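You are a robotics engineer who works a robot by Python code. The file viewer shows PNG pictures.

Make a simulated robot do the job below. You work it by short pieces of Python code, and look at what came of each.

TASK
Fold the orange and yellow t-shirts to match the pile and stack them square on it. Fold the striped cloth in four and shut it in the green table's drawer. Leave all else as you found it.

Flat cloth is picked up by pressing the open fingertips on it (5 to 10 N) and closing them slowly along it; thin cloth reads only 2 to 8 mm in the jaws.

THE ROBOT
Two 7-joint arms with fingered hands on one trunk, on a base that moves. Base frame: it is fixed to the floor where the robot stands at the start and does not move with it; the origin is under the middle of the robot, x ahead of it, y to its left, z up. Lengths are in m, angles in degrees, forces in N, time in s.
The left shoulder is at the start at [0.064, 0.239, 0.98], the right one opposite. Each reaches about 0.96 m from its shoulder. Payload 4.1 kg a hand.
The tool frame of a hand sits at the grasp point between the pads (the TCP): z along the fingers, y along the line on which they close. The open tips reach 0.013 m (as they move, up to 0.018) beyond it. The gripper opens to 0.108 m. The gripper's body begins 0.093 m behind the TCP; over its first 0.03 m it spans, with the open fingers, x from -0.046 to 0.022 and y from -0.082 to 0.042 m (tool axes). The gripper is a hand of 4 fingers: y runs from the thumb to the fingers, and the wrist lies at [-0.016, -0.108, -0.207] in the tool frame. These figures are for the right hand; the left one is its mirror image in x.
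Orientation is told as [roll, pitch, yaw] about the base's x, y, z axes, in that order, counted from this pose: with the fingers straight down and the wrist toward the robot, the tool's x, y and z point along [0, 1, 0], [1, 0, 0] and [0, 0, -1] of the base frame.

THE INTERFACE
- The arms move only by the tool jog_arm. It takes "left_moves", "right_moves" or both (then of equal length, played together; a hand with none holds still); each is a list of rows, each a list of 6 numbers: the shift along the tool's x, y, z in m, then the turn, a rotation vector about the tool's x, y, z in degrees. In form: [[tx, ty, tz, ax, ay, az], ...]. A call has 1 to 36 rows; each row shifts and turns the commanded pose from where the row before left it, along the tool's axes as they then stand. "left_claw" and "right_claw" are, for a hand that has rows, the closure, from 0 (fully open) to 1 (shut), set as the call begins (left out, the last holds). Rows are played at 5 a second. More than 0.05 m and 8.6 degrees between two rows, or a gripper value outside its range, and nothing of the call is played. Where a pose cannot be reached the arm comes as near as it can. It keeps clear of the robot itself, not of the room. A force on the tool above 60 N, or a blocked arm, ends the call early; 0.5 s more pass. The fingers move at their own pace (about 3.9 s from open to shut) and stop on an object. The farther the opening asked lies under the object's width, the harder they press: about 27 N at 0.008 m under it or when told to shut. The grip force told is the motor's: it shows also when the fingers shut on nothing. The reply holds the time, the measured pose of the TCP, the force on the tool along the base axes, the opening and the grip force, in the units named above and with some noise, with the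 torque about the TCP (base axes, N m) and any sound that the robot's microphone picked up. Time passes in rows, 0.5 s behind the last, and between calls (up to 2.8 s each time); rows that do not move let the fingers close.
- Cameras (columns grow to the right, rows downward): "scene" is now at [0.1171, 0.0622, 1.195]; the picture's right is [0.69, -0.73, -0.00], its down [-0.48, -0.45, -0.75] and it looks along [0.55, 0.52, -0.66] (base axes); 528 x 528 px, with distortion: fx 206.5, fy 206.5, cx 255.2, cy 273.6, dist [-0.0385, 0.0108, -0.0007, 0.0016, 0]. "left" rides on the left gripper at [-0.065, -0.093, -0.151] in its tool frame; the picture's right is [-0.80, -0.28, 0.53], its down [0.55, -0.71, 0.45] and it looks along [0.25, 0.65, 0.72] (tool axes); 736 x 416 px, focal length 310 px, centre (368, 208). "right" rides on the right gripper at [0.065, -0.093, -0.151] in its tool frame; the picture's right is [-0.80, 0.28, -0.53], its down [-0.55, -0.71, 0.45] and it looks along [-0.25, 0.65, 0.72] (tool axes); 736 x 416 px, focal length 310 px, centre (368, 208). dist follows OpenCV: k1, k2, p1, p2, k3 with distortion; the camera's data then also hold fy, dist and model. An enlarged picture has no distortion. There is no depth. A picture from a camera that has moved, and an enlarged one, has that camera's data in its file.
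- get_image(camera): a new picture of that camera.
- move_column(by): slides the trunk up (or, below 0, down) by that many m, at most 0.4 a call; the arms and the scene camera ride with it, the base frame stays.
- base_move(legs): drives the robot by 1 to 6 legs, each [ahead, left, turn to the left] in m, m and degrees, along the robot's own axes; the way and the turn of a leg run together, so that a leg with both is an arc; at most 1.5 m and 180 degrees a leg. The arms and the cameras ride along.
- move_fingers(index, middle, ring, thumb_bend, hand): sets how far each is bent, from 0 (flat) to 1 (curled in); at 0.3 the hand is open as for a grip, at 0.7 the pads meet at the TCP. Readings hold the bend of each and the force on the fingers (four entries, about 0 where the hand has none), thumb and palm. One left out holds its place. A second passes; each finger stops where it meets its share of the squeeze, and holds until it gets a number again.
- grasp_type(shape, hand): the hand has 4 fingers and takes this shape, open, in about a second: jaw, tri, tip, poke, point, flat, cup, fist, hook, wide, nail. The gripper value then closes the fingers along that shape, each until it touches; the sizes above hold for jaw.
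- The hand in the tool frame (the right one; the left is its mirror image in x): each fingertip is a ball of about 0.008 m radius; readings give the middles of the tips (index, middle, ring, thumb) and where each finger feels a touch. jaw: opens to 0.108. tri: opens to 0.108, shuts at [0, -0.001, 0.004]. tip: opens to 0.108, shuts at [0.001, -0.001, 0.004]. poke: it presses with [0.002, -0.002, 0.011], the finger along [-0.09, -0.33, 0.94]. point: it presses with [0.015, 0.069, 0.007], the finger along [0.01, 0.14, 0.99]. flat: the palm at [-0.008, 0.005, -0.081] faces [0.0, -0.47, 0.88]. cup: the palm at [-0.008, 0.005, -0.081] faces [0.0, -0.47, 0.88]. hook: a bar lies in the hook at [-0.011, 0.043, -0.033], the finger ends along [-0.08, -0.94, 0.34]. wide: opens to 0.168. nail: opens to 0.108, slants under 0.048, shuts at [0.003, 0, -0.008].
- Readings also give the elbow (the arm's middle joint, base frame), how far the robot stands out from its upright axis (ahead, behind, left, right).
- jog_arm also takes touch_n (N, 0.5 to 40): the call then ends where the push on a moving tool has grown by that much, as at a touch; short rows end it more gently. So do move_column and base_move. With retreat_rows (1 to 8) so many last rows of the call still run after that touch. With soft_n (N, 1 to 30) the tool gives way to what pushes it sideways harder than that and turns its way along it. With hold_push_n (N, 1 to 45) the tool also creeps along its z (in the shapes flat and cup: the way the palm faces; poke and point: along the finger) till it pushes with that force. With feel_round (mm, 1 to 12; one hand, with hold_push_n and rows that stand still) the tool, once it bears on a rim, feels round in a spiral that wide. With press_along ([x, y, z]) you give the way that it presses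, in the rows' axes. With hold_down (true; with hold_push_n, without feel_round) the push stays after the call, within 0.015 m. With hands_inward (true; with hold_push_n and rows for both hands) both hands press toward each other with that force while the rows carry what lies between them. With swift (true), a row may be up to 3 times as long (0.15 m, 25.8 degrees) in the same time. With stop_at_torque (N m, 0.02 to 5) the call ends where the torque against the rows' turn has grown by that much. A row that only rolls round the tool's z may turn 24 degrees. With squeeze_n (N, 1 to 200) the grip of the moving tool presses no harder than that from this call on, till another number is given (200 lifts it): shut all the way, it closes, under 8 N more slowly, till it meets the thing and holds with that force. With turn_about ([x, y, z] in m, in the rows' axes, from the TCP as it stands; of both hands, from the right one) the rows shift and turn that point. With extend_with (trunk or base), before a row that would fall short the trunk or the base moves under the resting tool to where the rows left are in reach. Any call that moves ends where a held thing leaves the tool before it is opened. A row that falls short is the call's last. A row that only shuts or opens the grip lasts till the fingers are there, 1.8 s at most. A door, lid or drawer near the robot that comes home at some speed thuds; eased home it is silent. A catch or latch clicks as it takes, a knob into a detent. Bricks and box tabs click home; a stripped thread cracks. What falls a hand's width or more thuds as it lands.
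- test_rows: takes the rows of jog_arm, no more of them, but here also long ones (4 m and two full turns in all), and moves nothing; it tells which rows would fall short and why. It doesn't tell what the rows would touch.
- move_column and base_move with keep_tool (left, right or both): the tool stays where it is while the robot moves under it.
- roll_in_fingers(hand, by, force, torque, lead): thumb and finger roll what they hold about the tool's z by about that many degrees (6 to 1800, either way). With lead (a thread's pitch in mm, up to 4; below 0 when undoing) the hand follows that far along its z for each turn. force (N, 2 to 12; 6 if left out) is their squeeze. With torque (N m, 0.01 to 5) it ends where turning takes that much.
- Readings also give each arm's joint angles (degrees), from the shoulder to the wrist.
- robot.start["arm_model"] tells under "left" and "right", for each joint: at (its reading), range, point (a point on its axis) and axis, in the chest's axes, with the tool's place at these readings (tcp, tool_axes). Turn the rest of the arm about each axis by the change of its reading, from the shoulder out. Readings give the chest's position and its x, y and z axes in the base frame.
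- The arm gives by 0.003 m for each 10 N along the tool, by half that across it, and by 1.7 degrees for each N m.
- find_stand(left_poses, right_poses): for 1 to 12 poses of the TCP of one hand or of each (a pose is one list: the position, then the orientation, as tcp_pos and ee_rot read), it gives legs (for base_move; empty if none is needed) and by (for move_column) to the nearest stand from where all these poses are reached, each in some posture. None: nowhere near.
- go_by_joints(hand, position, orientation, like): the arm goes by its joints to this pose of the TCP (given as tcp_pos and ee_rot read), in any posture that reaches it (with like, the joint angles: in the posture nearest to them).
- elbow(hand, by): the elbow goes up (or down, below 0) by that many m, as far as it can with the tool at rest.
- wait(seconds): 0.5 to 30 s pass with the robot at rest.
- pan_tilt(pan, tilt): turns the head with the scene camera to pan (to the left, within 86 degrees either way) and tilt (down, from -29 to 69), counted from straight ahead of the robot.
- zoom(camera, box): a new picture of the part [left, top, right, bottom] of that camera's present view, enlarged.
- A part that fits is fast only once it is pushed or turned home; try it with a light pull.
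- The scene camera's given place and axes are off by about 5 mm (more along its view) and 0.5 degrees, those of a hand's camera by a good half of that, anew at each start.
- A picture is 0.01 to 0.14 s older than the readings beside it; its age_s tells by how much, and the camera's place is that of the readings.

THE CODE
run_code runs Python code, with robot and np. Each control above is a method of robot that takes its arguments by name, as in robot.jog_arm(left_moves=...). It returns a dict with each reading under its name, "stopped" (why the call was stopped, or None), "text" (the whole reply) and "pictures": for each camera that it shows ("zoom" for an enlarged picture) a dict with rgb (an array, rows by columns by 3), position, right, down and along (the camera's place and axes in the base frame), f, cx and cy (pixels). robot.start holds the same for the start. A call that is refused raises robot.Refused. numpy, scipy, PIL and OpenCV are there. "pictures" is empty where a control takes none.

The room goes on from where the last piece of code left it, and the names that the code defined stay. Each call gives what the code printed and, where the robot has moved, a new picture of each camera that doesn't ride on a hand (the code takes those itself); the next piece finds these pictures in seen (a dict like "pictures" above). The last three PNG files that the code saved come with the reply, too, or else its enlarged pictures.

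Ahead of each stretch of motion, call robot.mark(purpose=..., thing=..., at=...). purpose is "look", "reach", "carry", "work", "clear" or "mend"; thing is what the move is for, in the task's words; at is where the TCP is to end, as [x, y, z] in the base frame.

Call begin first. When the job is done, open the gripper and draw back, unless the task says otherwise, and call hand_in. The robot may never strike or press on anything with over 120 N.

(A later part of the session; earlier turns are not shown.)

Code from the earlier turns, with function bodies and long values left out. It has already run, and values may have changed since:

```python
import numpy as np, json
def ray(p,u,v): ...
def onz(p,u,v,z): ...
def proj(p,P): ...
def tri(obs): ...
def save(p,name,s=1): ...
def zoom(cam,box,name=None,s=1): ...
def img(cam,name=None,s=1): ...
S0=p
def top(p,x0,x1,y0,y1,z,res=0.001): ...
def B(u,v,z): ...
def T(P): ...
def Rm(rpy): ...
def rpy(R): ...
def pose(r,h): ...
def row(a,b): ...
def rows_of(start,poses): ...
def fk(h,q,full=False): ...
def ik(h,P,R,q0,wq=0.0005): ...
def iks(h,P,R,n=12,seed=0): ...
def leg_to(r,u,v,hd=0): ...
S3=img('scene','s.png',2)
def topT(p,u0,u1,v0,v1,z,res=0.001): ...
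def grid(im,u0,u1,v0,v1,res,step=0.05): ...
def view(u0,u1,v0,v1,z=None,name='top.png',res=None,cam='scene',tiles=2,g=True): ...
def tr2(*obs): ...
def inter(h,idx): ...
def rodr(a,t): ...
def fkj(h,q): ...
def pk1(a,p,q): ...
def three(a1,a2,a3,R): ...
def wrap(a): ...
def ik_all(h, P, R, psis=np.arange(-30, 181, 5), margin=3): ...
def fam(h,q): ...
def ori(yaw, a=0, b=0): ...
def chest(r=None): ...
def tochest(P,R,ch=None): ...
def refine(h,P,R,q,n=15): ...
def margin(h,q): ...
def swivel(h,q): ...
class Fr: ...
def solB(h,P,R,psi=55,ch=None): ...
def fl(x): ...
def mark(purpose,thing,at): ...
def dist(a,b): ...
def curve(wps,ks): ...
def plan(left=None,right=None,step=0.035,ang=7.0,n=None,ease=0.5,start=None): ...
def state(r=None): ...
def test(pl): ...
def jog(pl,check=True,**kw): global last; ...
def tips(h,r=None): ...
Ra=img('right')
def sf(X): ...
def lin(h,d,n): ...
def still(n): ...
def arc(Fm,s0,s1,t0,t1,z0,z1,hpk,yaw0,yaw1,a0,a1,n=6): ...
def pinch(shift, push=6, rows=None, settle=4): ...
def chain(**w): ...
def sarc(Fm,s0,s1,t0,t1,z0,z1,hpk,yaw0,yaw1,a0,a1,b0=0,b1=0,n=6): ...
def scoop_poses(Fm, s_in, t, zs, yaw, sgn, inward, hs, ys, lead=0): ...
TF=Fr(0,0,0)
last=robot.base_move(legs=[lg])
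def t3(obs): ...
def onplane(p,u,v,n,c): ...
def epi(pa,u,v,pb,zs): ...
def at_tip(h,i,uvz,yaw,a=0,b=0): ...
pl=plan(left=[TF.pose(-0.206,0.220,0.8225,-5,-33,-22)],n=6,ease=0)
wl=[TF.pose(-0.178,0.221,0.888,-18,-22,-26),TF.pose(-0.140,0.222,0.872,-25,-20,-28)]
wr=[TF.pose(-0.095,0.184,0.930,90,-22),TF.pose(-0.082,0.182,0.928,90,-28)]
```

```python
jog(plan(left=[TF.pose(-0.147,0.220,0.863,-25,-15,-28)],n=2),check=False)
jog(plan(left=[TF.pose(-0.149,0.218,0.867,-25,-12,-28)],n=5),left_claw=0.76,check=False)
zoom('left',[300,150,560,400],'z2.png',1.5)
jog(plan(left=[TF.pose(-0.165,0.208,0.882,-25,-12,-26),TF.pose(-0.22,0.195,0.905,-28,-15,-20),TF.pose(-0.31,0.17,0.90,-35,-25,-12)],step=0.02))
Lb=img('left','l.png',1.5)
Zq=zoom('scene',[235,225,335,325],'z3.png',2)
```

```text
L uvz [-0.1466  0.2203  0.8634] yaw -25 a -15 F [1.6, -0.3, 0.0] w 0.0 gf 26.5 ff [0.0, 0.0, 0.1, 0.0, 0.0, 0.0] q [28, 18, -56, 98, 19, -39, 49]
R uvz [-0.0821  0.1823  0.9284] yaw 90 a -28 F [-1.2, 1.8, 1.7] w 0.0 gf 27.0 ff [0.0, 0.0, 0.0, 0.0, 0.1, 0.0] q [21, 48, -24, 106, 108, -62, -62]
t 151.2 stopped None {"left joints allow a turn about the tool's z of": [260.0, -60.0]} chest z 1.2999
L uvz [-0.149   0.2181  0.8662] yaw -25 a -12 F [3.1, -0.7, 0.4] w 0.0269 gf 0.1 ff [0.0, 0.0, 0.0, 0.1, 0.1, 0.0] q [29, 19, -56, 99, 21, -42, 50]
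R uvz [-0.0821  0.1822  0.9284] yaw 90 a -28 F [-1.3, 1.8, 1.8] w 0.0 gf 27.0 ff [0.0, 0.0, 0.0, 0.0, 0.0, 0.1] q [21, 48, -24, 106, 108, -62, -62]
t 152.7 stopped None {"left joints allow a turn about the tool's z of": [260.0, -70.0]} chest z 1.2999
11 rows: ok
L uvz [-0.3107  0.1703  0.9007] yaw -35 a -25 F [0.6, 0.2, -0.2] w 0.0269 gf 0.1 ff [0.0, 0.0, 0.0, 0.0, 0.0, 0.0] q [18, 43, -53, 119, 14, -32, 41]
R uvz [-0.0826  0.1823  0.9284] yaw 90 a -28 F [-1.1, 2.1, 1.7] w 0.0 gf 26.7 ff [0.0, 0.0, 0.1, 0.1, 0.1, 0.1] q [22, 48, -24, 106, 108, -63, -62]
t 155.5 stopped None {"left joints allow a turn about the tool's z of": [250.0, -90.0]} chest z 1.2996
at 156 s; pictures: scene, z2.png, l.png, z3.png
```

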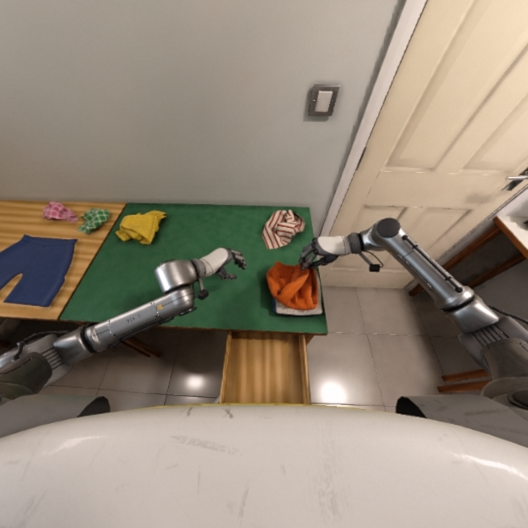

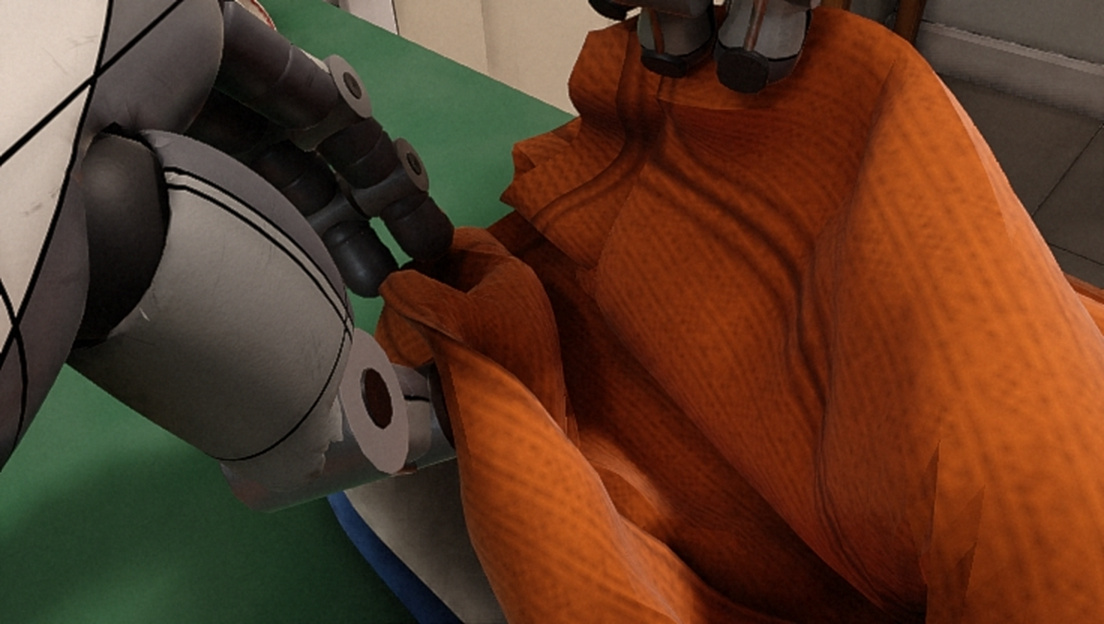

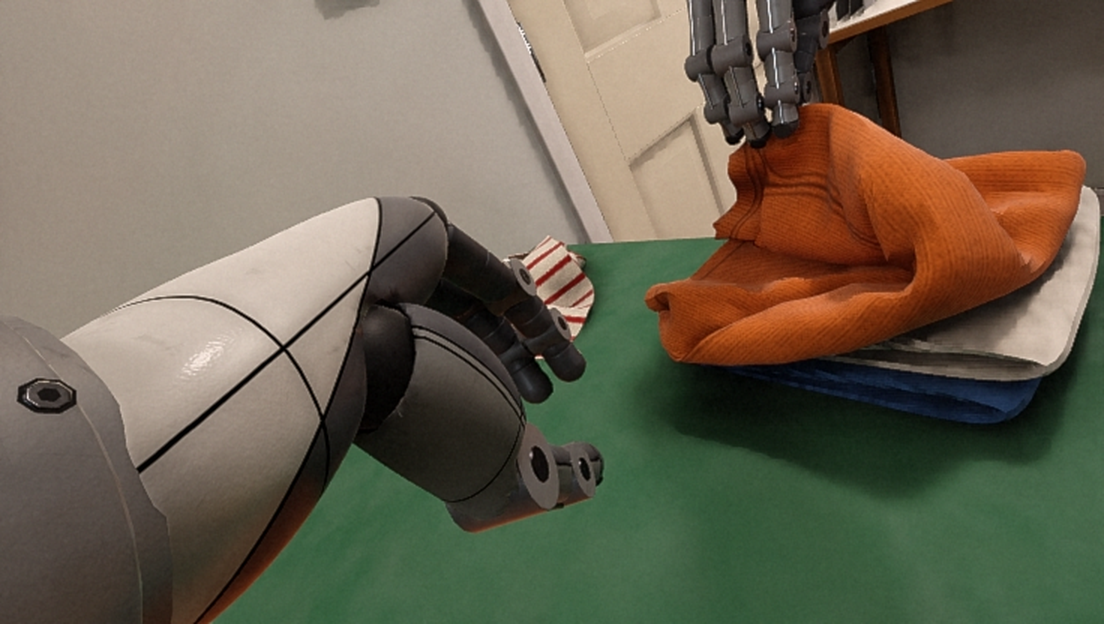

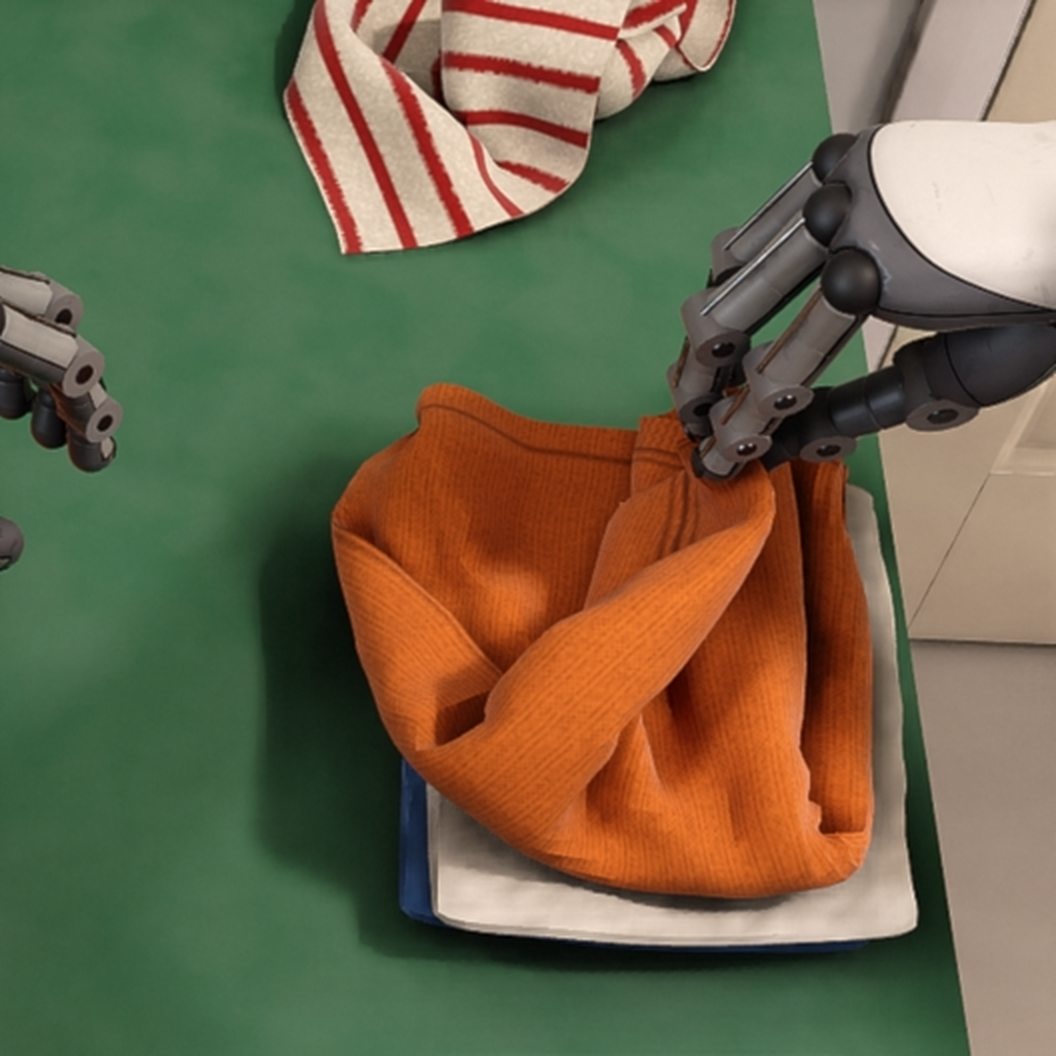

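```python
Zl=zoom('left',[400,110,640,300],'z1.png',1.5)
Zc=zoom('scene',[258,255,303,300],'z3.png',2)
print('seam tip',epi(Lb,678/1.5,361/1.5,Zc,(0.82,0.83,0.84,0.85)))
print('curl',epi(Lb,650/1.5,292/1.5,Zc,(0.84,0.85,0.86)))
print('bottom',epi(Lb,790/1.5,362/1.5,Zc,(0.83,0.84,0.85)))
```

```text
seam tip [(0.82, [-0.2, 0.219, 0.82], [280.0, 440.0]), (0.83, [-0.209, 0.209, 0.83], [227.0, 455.0]), (0.84, [-0.218, 0.198, 0.84], [173.0, 471.0]), (0.85, [-0.228, 0.188, 0.85], [116.0, 487.0])]
curl [(0.84, [-0.154, 0.268, 0.84], [561.0, 143.0]), (0.85, [-0.167, 0.254, 0.85], [492.0, 172.0]), (0.86, [-0.18, 0.239, 0.86], [419.0, 202.0])]
bottom [(0.83, [-0.194, 0.146, 0.83], [319.0, 788.0]), (0.84, [-0.204, 0.14, 0.84], [258.0, 791.0]), (0.85, [-0.214, 0.133, 0.85], [195.0, 794.0])]
at 156 s; pictures: z1.png, z3.png
```

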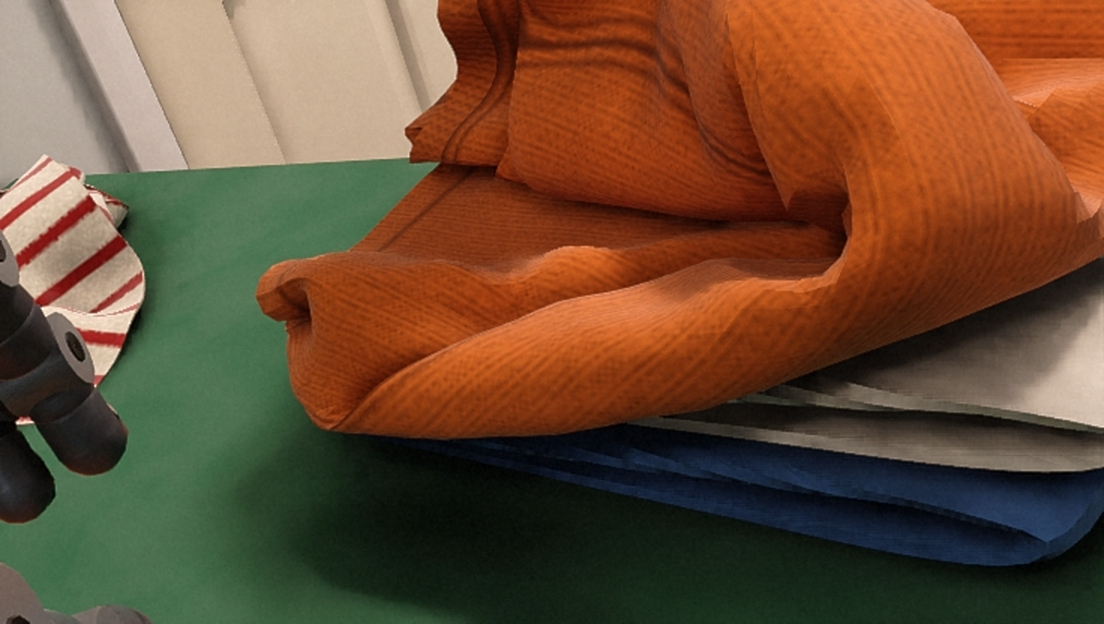

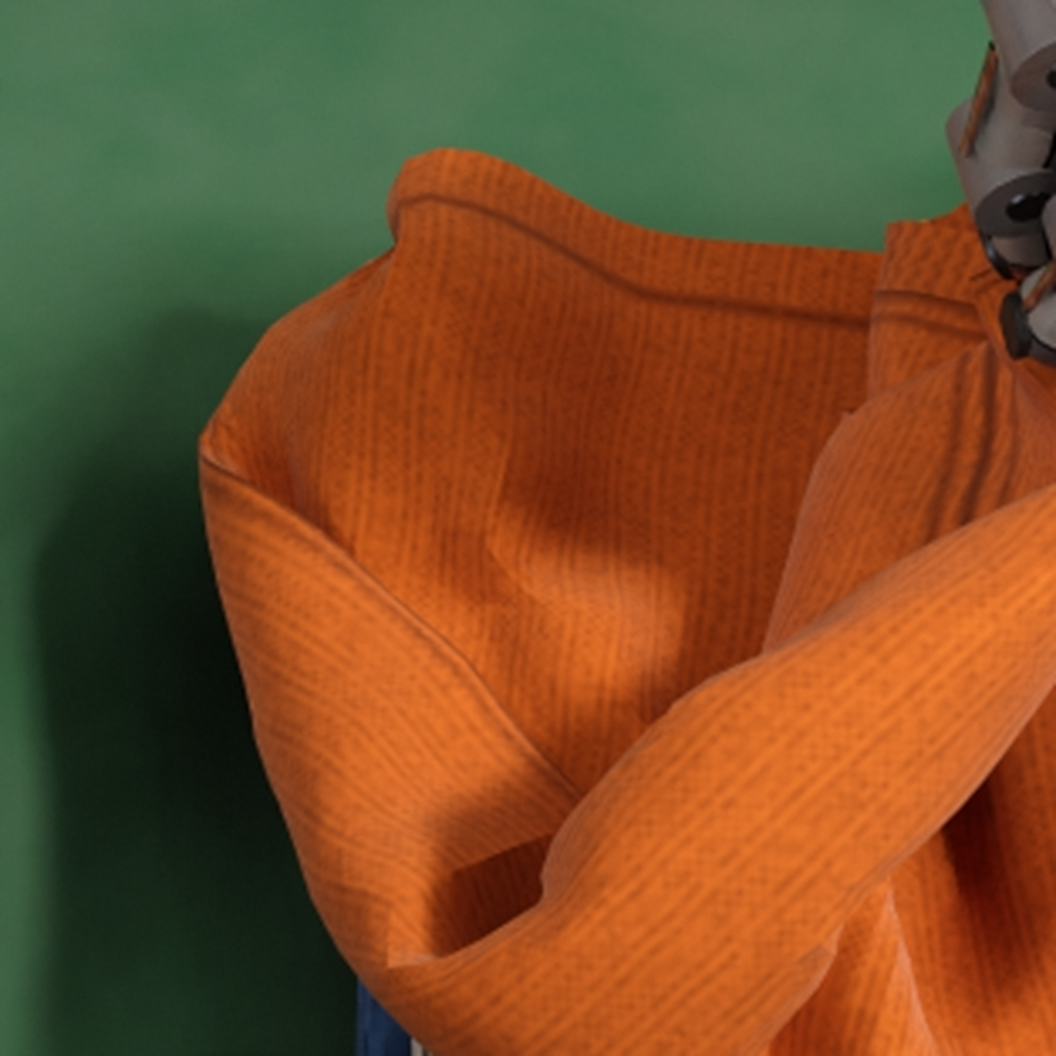

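```python
def at_pt(pt,uvz,yaw,a=0,b=0):
    R=ori(yaw,a,b);return B(*uvz)-R@np.array(pt),R
TH_L=[-0.001,-0.009,0.003]
wl=[at_pt(TH_L,(-0.245,0.176,0.878),-70,-30,-3),at_pt(TH_L,(-0.204,0.178,0.858),-80,-32,0)]
w2=[at_pt(TH_L,(-0.172,0.180,0.856),-80,-32,0),at_pt(TH_L,(-0.142,0.183,0.855),-80,-32,0)]
if chain(left=wl+w2):
    jog(plan(left=wl,step=0.02,ang=6),left_claw=0.97)
    jog(plan(left=w2,n=8))
    Lb=img('left','l.png',1.5)
    Zq=zoom('scene',[235,225,335,325],'z3.png',2)
```

```text
4 rows: ok
9 rows: ok
L uvz [-0.1987  0.1809  0.8648] yaw -80 a -32 F [1.1, 0.3, -0.8] w 0.0036 gf 0.0 ff [0.0, 0.0, 0.1, 0.1, 0.0, 0.1] q [54, 40, -94, 98, 35, 8, 20]
R uvz [-0.0822  0.1824  0.9283] yaw 90 a -28 F [-0.8, 2.0, 1.1] w 0.0 gf 26.8 ff [0.0, 0.0, 0.0, 0.1, 0.1, 0.1] q [21, 48, -24, 106, 108, -62, -61]
t 157.8 stopped None {"left joints allow a turn about the tool's z of": [200.0, -100.0]} chest z 1.2996
8 rows: ok
L uvz [-0.1359  0.185   0.8626] yaw -80 a -32 F [1.3, 0.5, 0.6] w 0.0036 gf 0.0 ff [0.1, 0.1, 0.0, 0.1, 0.1, 0.1] q [54, 32, -91, 93, 35, 4, 21]
R uvz [-0.0821  0.1822  0.9284] yaw 90 a -28 F [-0.8, 2.0, 1.1] w 0.0 gf 27.3 ff [0.0, 0.0, 0.0, 0.1, 0.0, 0.0] q [21, 48, -24, 106, 108, -62, -61]
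t 159.9 stopped None {"left joints allow a turn about the tool's z of": [180.0, -80.0]} chest z 1.2996
at 160 s; pictures: scene, l.png, z3.png
```

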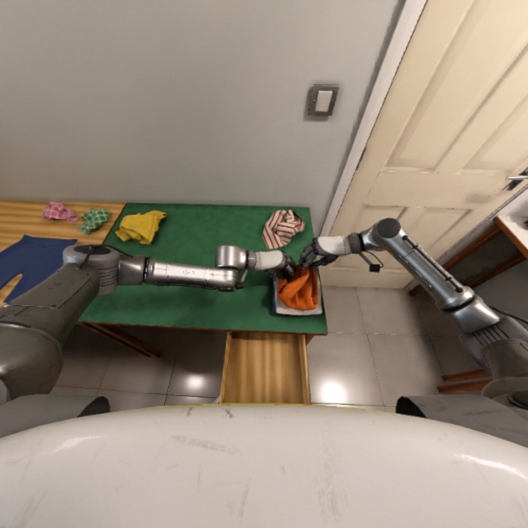

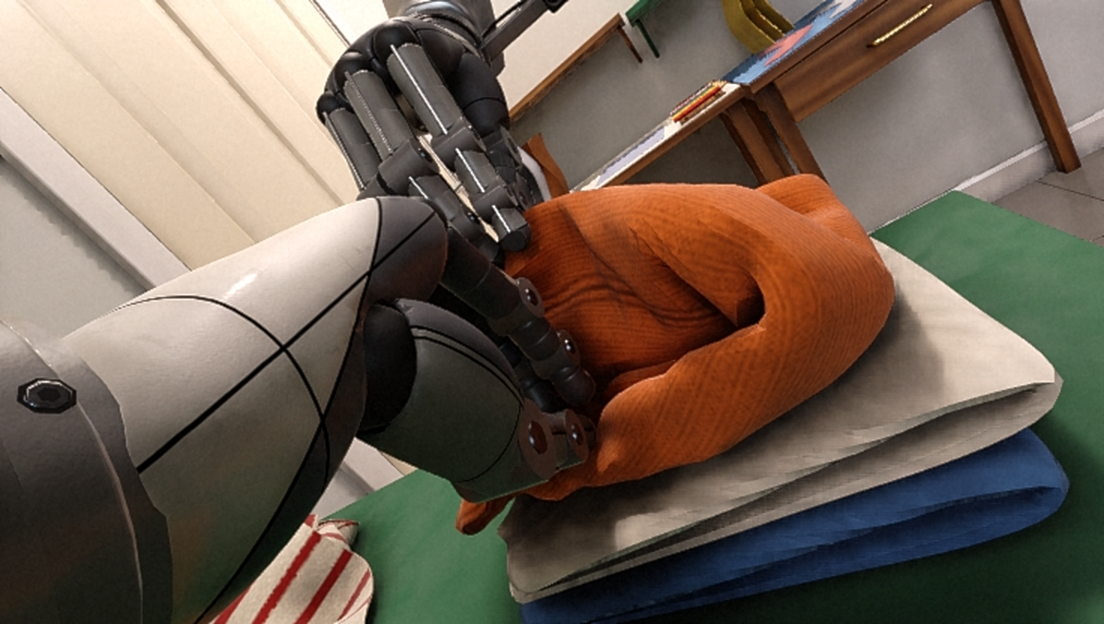

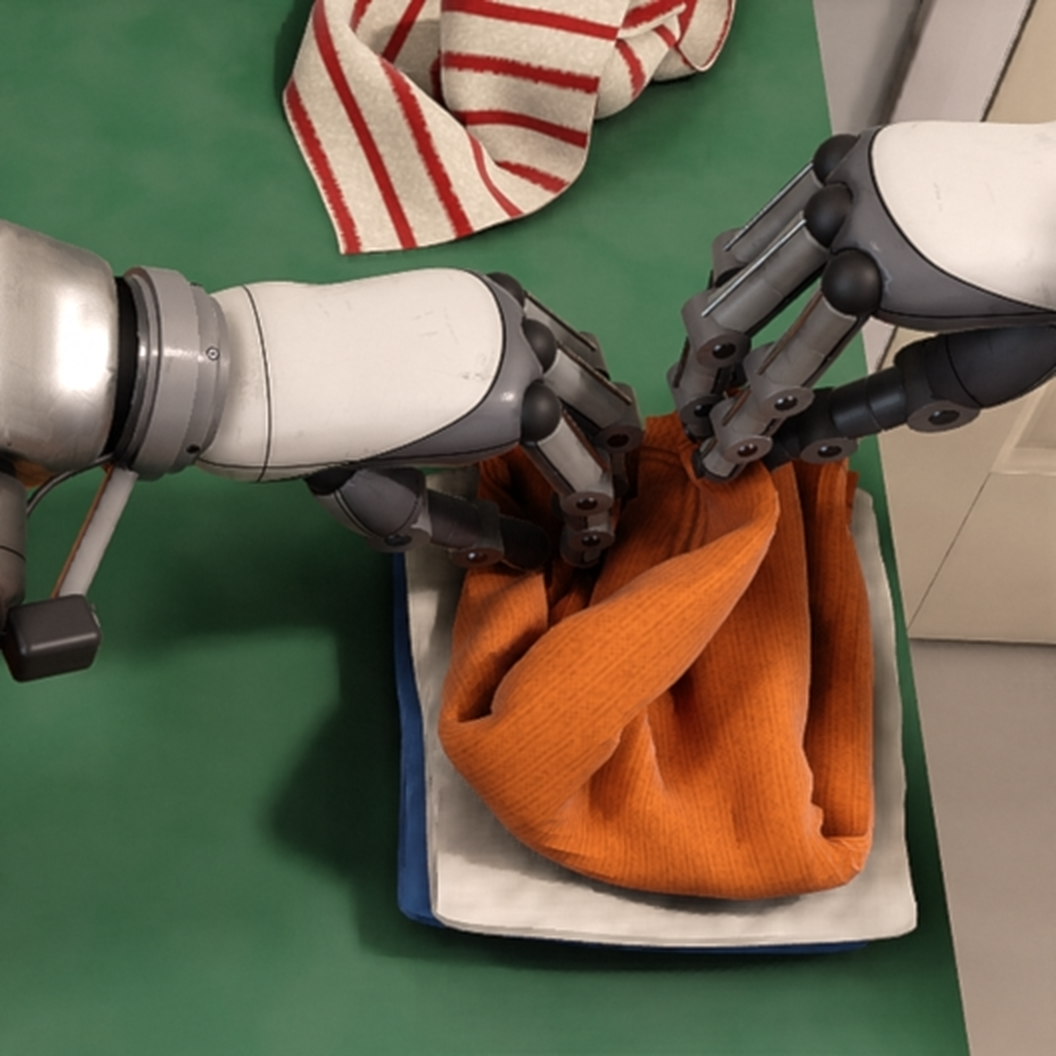

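```python
jog(dict(left_moves=lin('left',[0,0,-0.014],4)),touch_n=5,check=False)
jog(plan(left=[at_pt(TH_L,(-0.146,0.183,0.885),-80,-32,0),at_pt(TH_L,(-0.20,0.17,0.905),-75,-30,0),at_pt(TH_L,(-0.30,0.12,0.90),-70,-28,0)],step=0.025))
Lb=img('left','l.png',1.5)
Zq=zoom('scene',[235,225,335,325],'z3.png',2)
```

```text
L uvz [-0.1359  0.1852  0.861 ] yaw -80 a -32 F [2.0, 1.1, 1.7] w 0.0043 gf 0.0 ff [0.0, 0.1, 0.0, 0.0, 0.0, 0.0] q [54, 32, -91, 93, 35, 4, 21]
R uvz [-0.0821  0.1823  0.9284] yaw 90 a -28 F [-1.3, 0.9, 1.5] w 0.0 gf 26.9 ff [0.0, 0.1, 0.0, 0.0, 0.0, 0.1] q [21, 48, -24, 106, 108, -62, -62]
t 161.0 stopped stopped in row 3 (left hand): the force on the tool changed by as much as was asked; the commanded pose now lies on the row's line, as far along as the tool got {"left joints allow a turn about the tool's z of": [180.0, -80.0], 'stopped in row 3 (left hand)': "the force on the tool changed by as much as was asked; the commanded pose now lies on the row's line, as far along as the tool got"} chest z 1.2995
10 rows: ok
L uvz [-0.2943  0.1231  0.9068] yaw -70 a -28 F [1.9, 0.5, 0.0] w 0.0034 gf 0.2 ff [0.0, 0.1, 0.0, 0.0, 0.0, 0.1] q [38, 56, -78, 120, 26, -9, 24]
R uvz [-0.0829  0.182   0.9286] yaw 90 a -28 F [-1.8, 1.6, 0.6] w 0.0 gf 27.0 ff [0.1, 0.0, 0.0, 0.0, 0.1, 0.0] q [22, 48, -24, 106, 108, -63, -62]
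t 163.5 stopped None {"left joints allow a turn about the tool's z of": [200.0, -130.0]} chest z 1.2996
at 164 s; pictures: scene, l.png, z3.png
```

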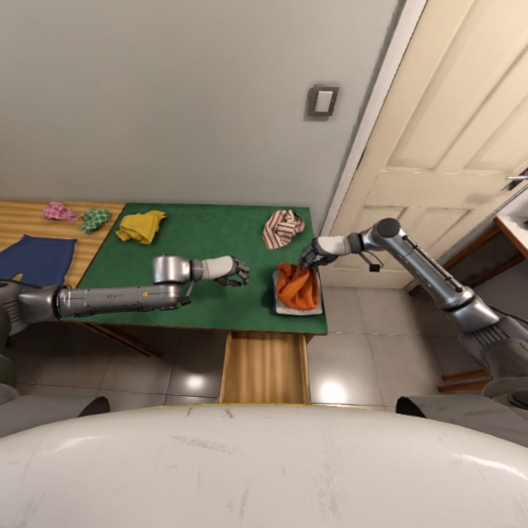

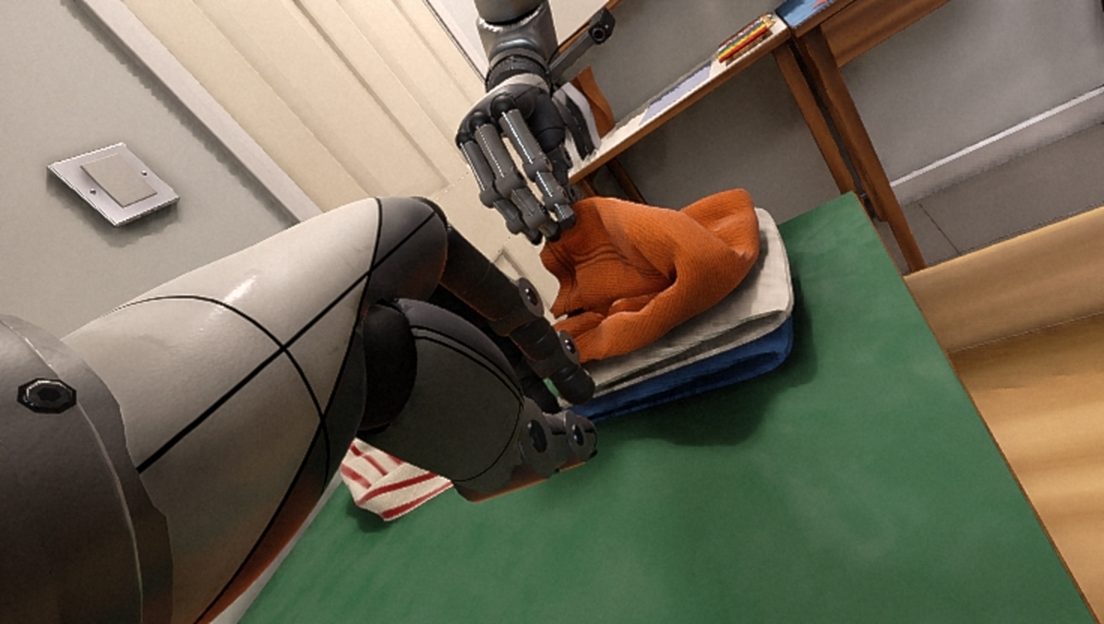

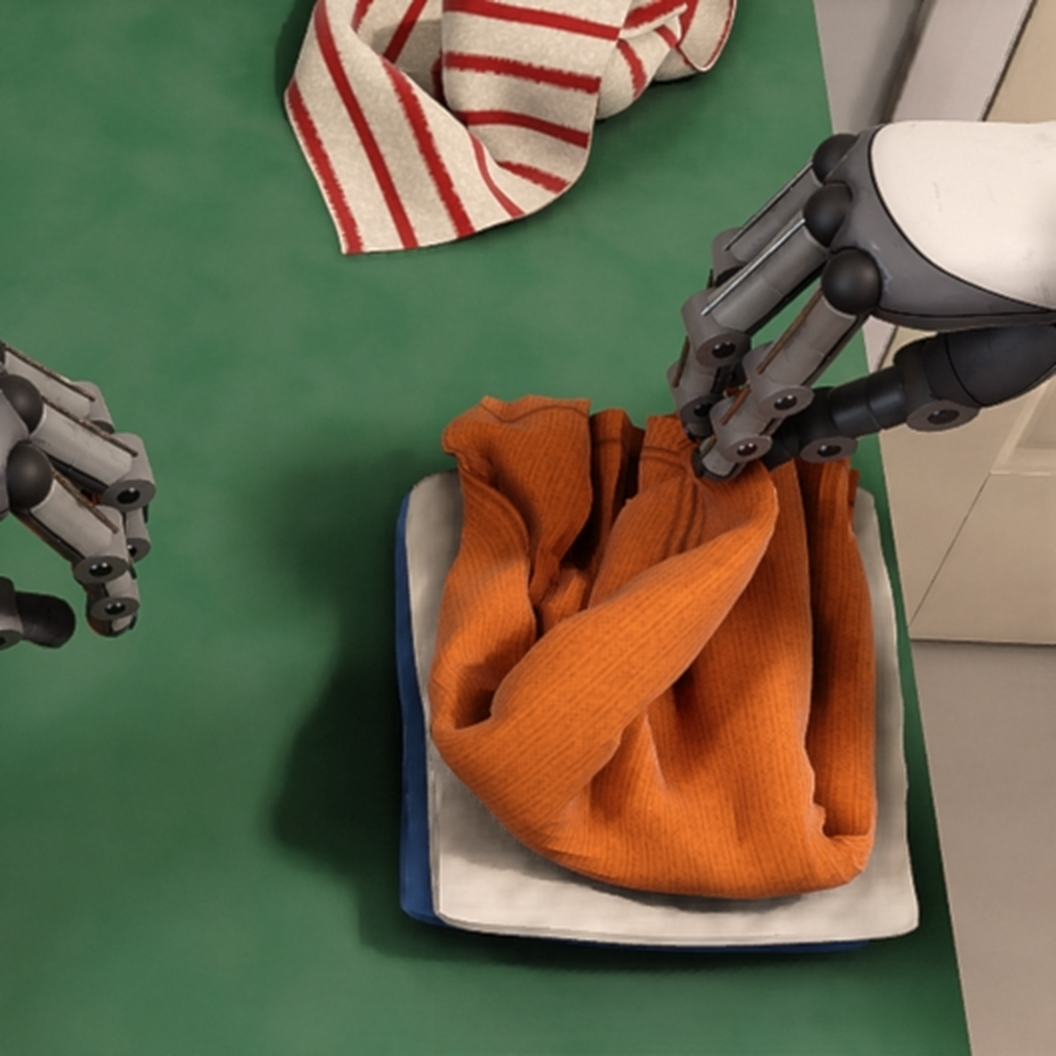

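```python
mark('mend','orange t-shirt',B(-0.176,0.2,0.872))
wr=[TF.pose(-0.125,0.172,0.922,90,0),TF.pose(-0.168,0.185,0.893,90,27),TF.pose(-0.178,0.196,0.873,90,36)]
jog(plan(right=wr,step=0.014,ang=6))
Lb=img('left','l.png',1.5);Rb=img('right','r.png',1.5)
Zq=zoom('scene',[235,235,335,335],'z3.png',2)
```

```text
13 rows: ok
L uvz [-0.2951  0.1231  0.9067] yaw -70 a -28 F [2.5, 0.2, -0.1] w 0.0034 gf 0.0 ff [0.1, 0.1, 0.0, 0.1, 0.1, 0.0] q [38, 56, -78, 120, 26, -9, 24]
R uvz [-0.1769  0.1961  0.8724] yaw 90 a 36 F [0.4, 2.5, 0.1] w 0.0 gf 27.2 ff [0.1, 0.0, 0.0, 0.0, 0.0, 0.1] q [53, 28, -66, 100, 59, -91, -12]
t 167.4 stopped None {"right joints allow a turn about the tool's z of": [80.0, -130.0]} chest z 1.2996
at 169 s; pictures: scene, l.png, r.png, z3.png
```

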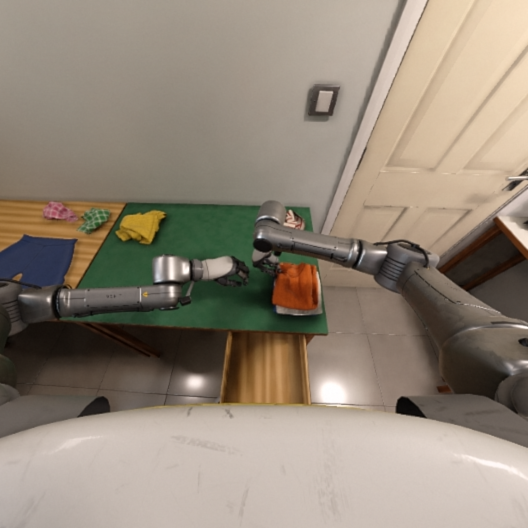

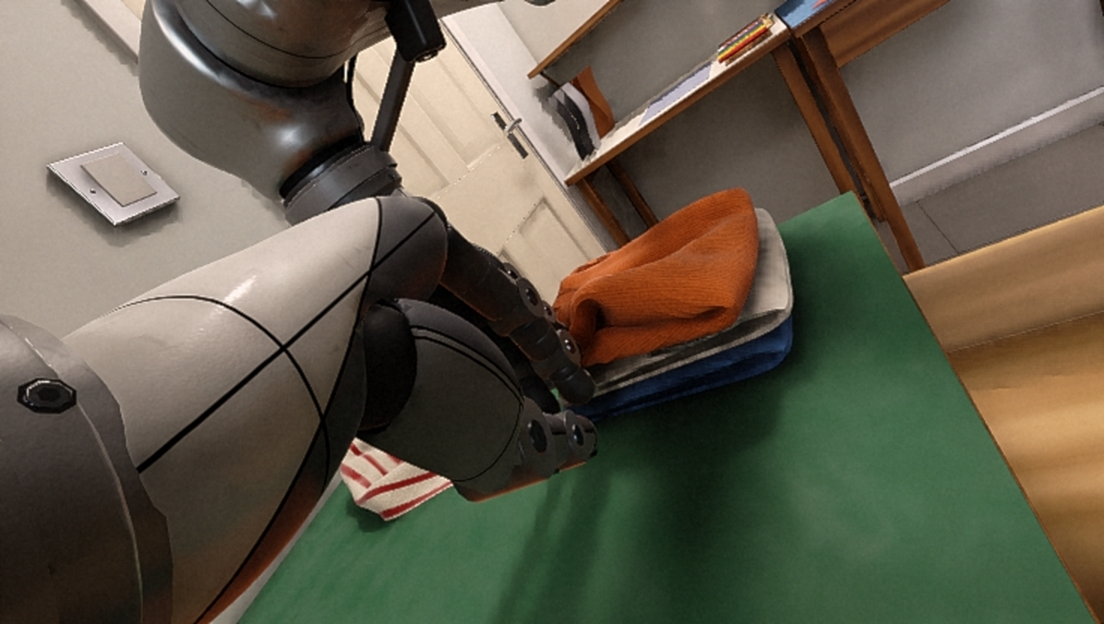

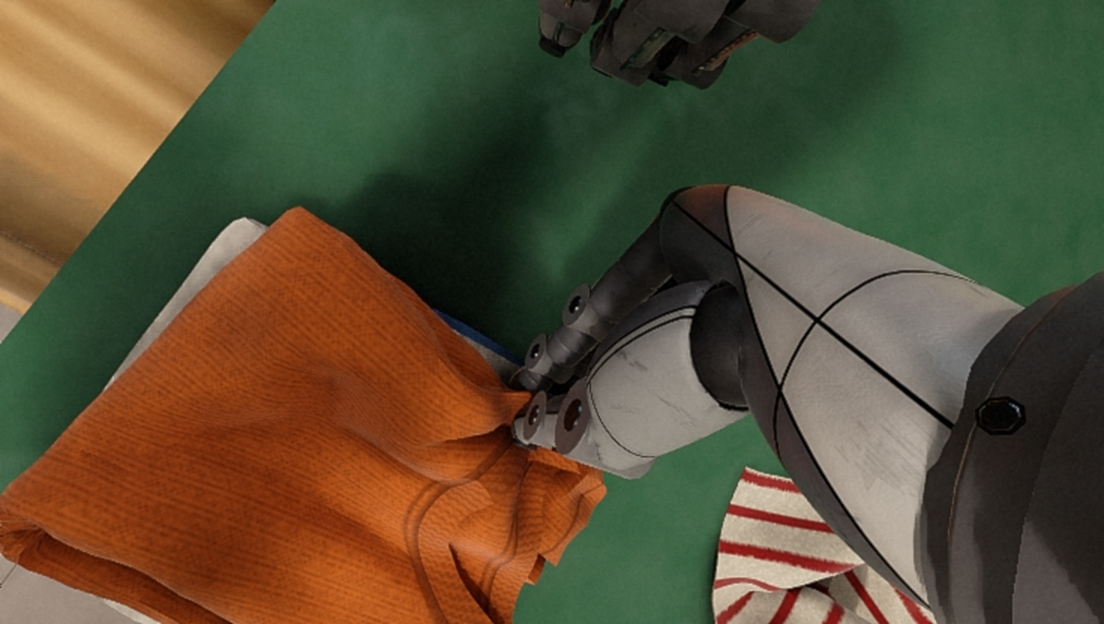

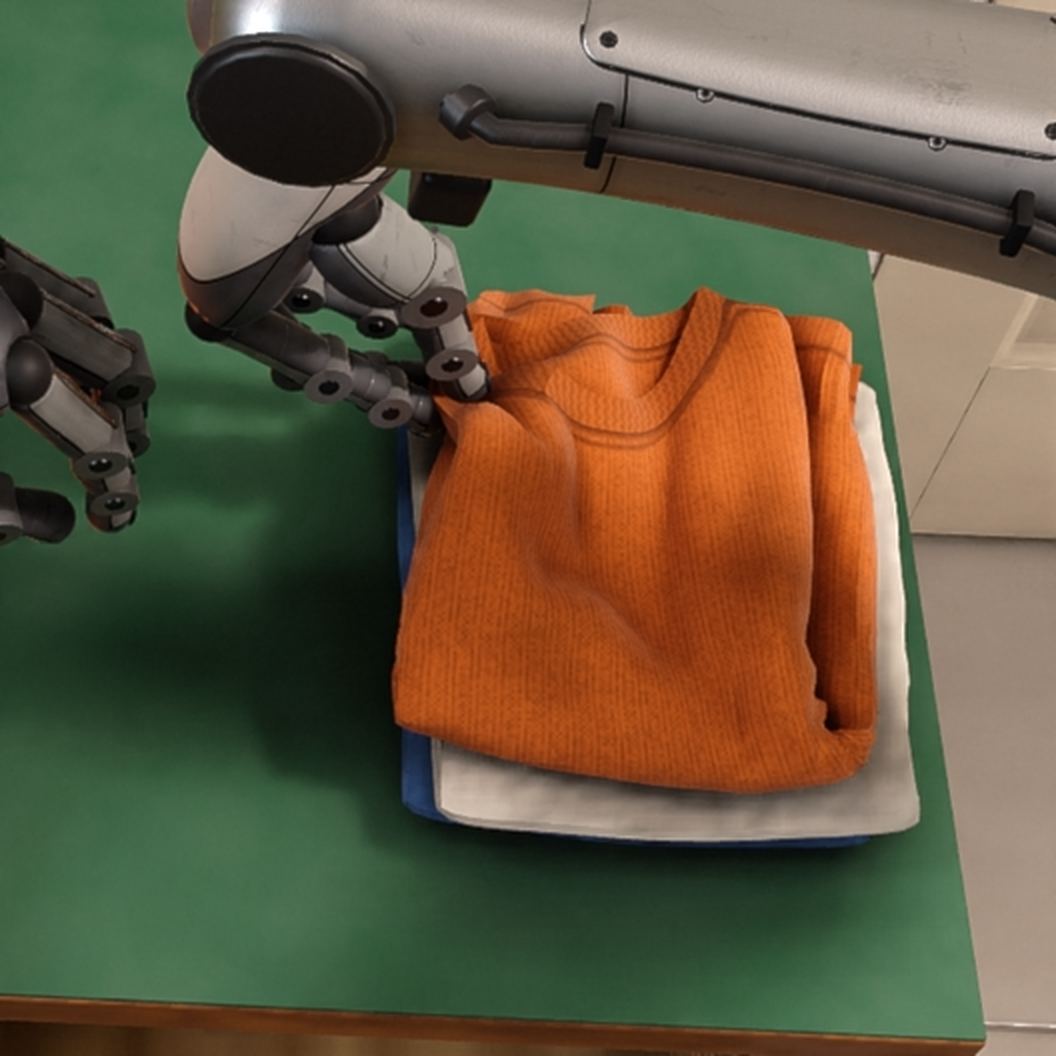

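```python
mark('clear','orange t-shirt',B(-0.05,0.12,0.97))
jog(plan(right=[TF.pose(-0.180,0.200,0.876,90,34)],n=5),right_claw=0.74,check=False)
jog(plan(right=[TF.pose(-0.203,0.204,0.886,90,32),TF.pose(-0.20,0.20,0.935,88,20),TF.pose(-0.08,0.15,0.975,80,0),TF.pose(0.06,0.10,0.98,70,-12)],step=0.03))
Lb=img('left','l.png',1.5);Rb=img('right')
Zq=zoom('scene',[250,245,340,335],'z3.png',2)
view(-0.25,0.05,0.0,0.3,z=0.855,tiles=1)
```

```text
L uvz [-0.2952  0.1232  0.9066] yaw -70 a -28 F [2.4, 0.5, -0.2] w 0.0034 gf 0.0 ff [0.0, 0.1, 0.0, 0.0, 0.0, 0.0] q [38, 56, -78, 120, 26, -9, 24]
R uvz [-0.1807  0.2004  0.8765] yaw 90 a 34 F [-0.1, 0.9, -1.5] w 0.0281 gf 0.1 ff [0.0, 0.0, 0.0, 0.1, 0.0, 0.0] q [53, 28, -65, 100, 60, -90, -12]
t 170.3 stopped None {"right joints allow a turn about the tool's z of": [90.0, -140.0]} chest z 1.2996
14 rows: ok
L uvz [-0.2937  0.1229  0.9068] yaw -70 a -28 F [1.9, 0.0, -0.3] w 0.0034 gf 0.0 ff [0.0, 0.1, 0.0, 0.0, 0.1, 0.0] q [38, 56, -78, 120, 26, -9, 24]
R uvz [0.062  0.1003 0.9797] yaw 70 a -12 F [-1.5, 0.9, 0.7] w 0.0281 gf 0.1 ff [0.0, 0.0, 0.1, 0.0, 0.1, 0.0] q [-2, 73, -8, 130, 96, -51, -36]
t 173.5 stopped None {"right joints allow a turn about the tool's z of": [60.0, -180.0]} chest z 1.299
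at 173 s; pictures: scene, l.png, z3.png, top.png
```

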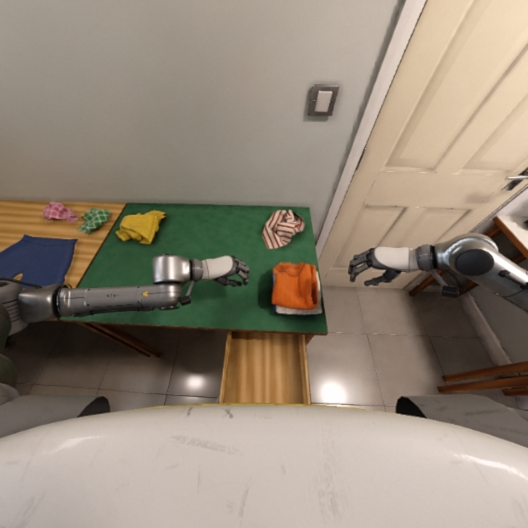

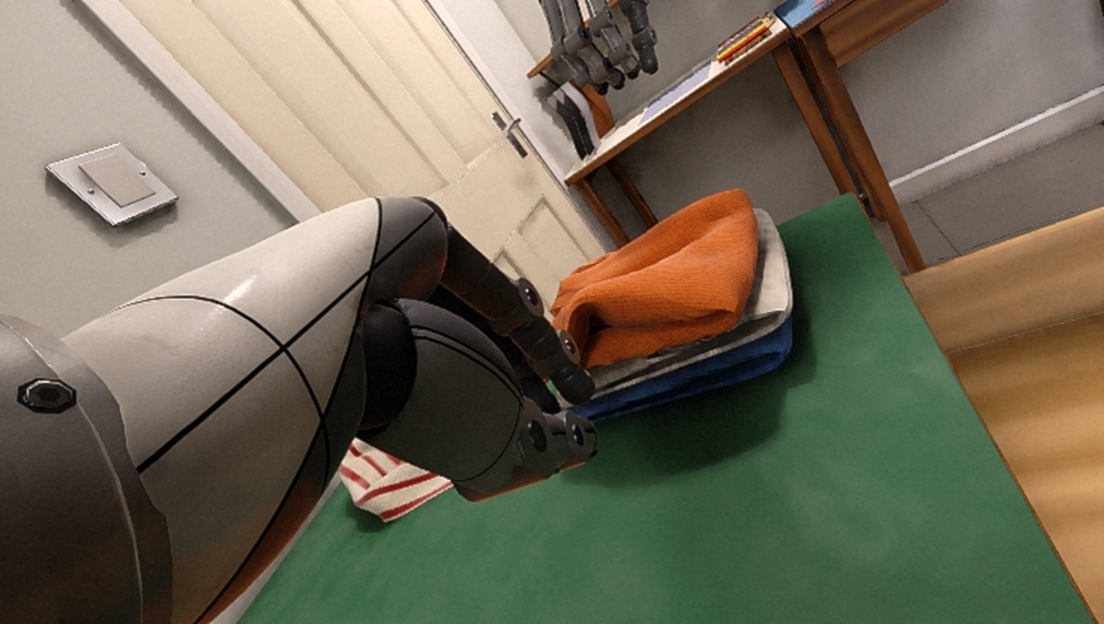

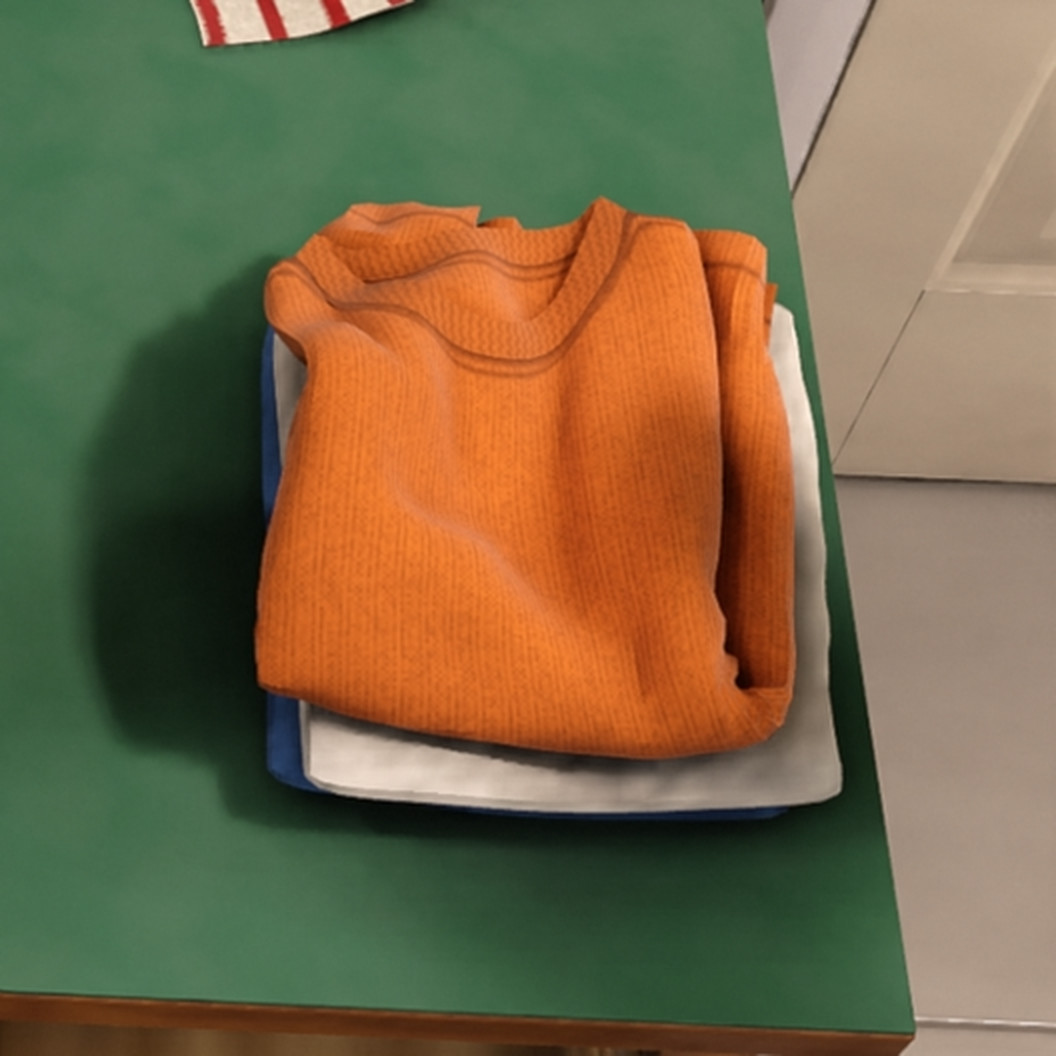

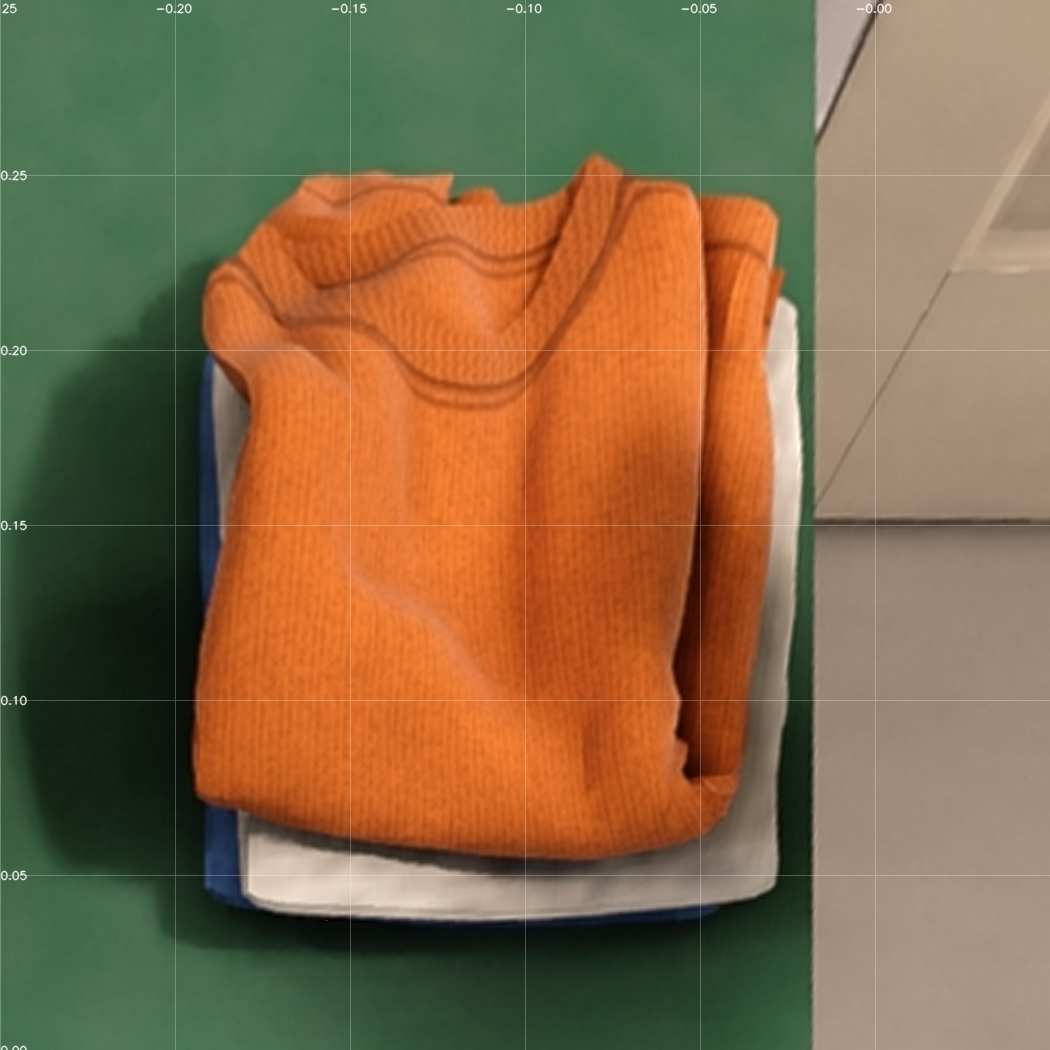

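```python
print('leg foot',T(onz(S0,245,307,0)),'left leg foot',T(onz(Ra,155/1.5,378/1.5,0)) if False else '',T(onz(S3,388/2,728/2,0)))
x,y,hd=last['robot x, y, heading']
lg=leg_to(last,-0.65,-0.245,0.0);print(lg)
mark('reach','yellow t-shirt',B(-0.71,0.24,0.907))
last=robot.base_move(legs=[lg]);state();print(T(np.r_[last['robot x, y, heading'][:2],0]),last['robot x, y, heading'])
S4=img('scene')
c=proj(S4,B(-0.82,0.48,0.82))[0];print(c)
Zy=zoom('scene',[c[0]-42,c[1]-42,c[0]+42,c[1]+42],'z3.png',2)
Lb=img('left','l.png',1.5);Rb=img('right','r.png',1.5)
```

```text
leg foot [-0.0279  0.0608  0.    ] left leg foot  [-0.9256  0.0466  0.    ]
[0.12525350482965278, 0.4110845679311898, -2.4000000000000035]
L uvz [-0.6944  0.2416  0.9065] yaw -72 a -28 F [0.3, -1.3, -1.1] w 0.0034 gf 0.1 ff [0.1, 0.0, 0.0, 0.0, 0.1, 0.0] q [38, 56, -78, 120, 26, -9, 24]
R uvz [-0.3401  0.2048  0.9792] yaw 68 a -12 F [-1.6, 0.9, -0.7] w 0.0281 gf 0.0 ff [0.0, 0.0, 0.0, 0.0, 0.0, 0.1] q [-2, 73, -8, 130, 97, -51, -36]
t 176.6 stopped None {} chest z 1.299
[-0.6489 -0.2479  0.    ] [0.1956, 0.4308, 95.5]
[217.2703 245.2582]
at 177 s; pictures: scene, z3.png, l.png, r.png
```

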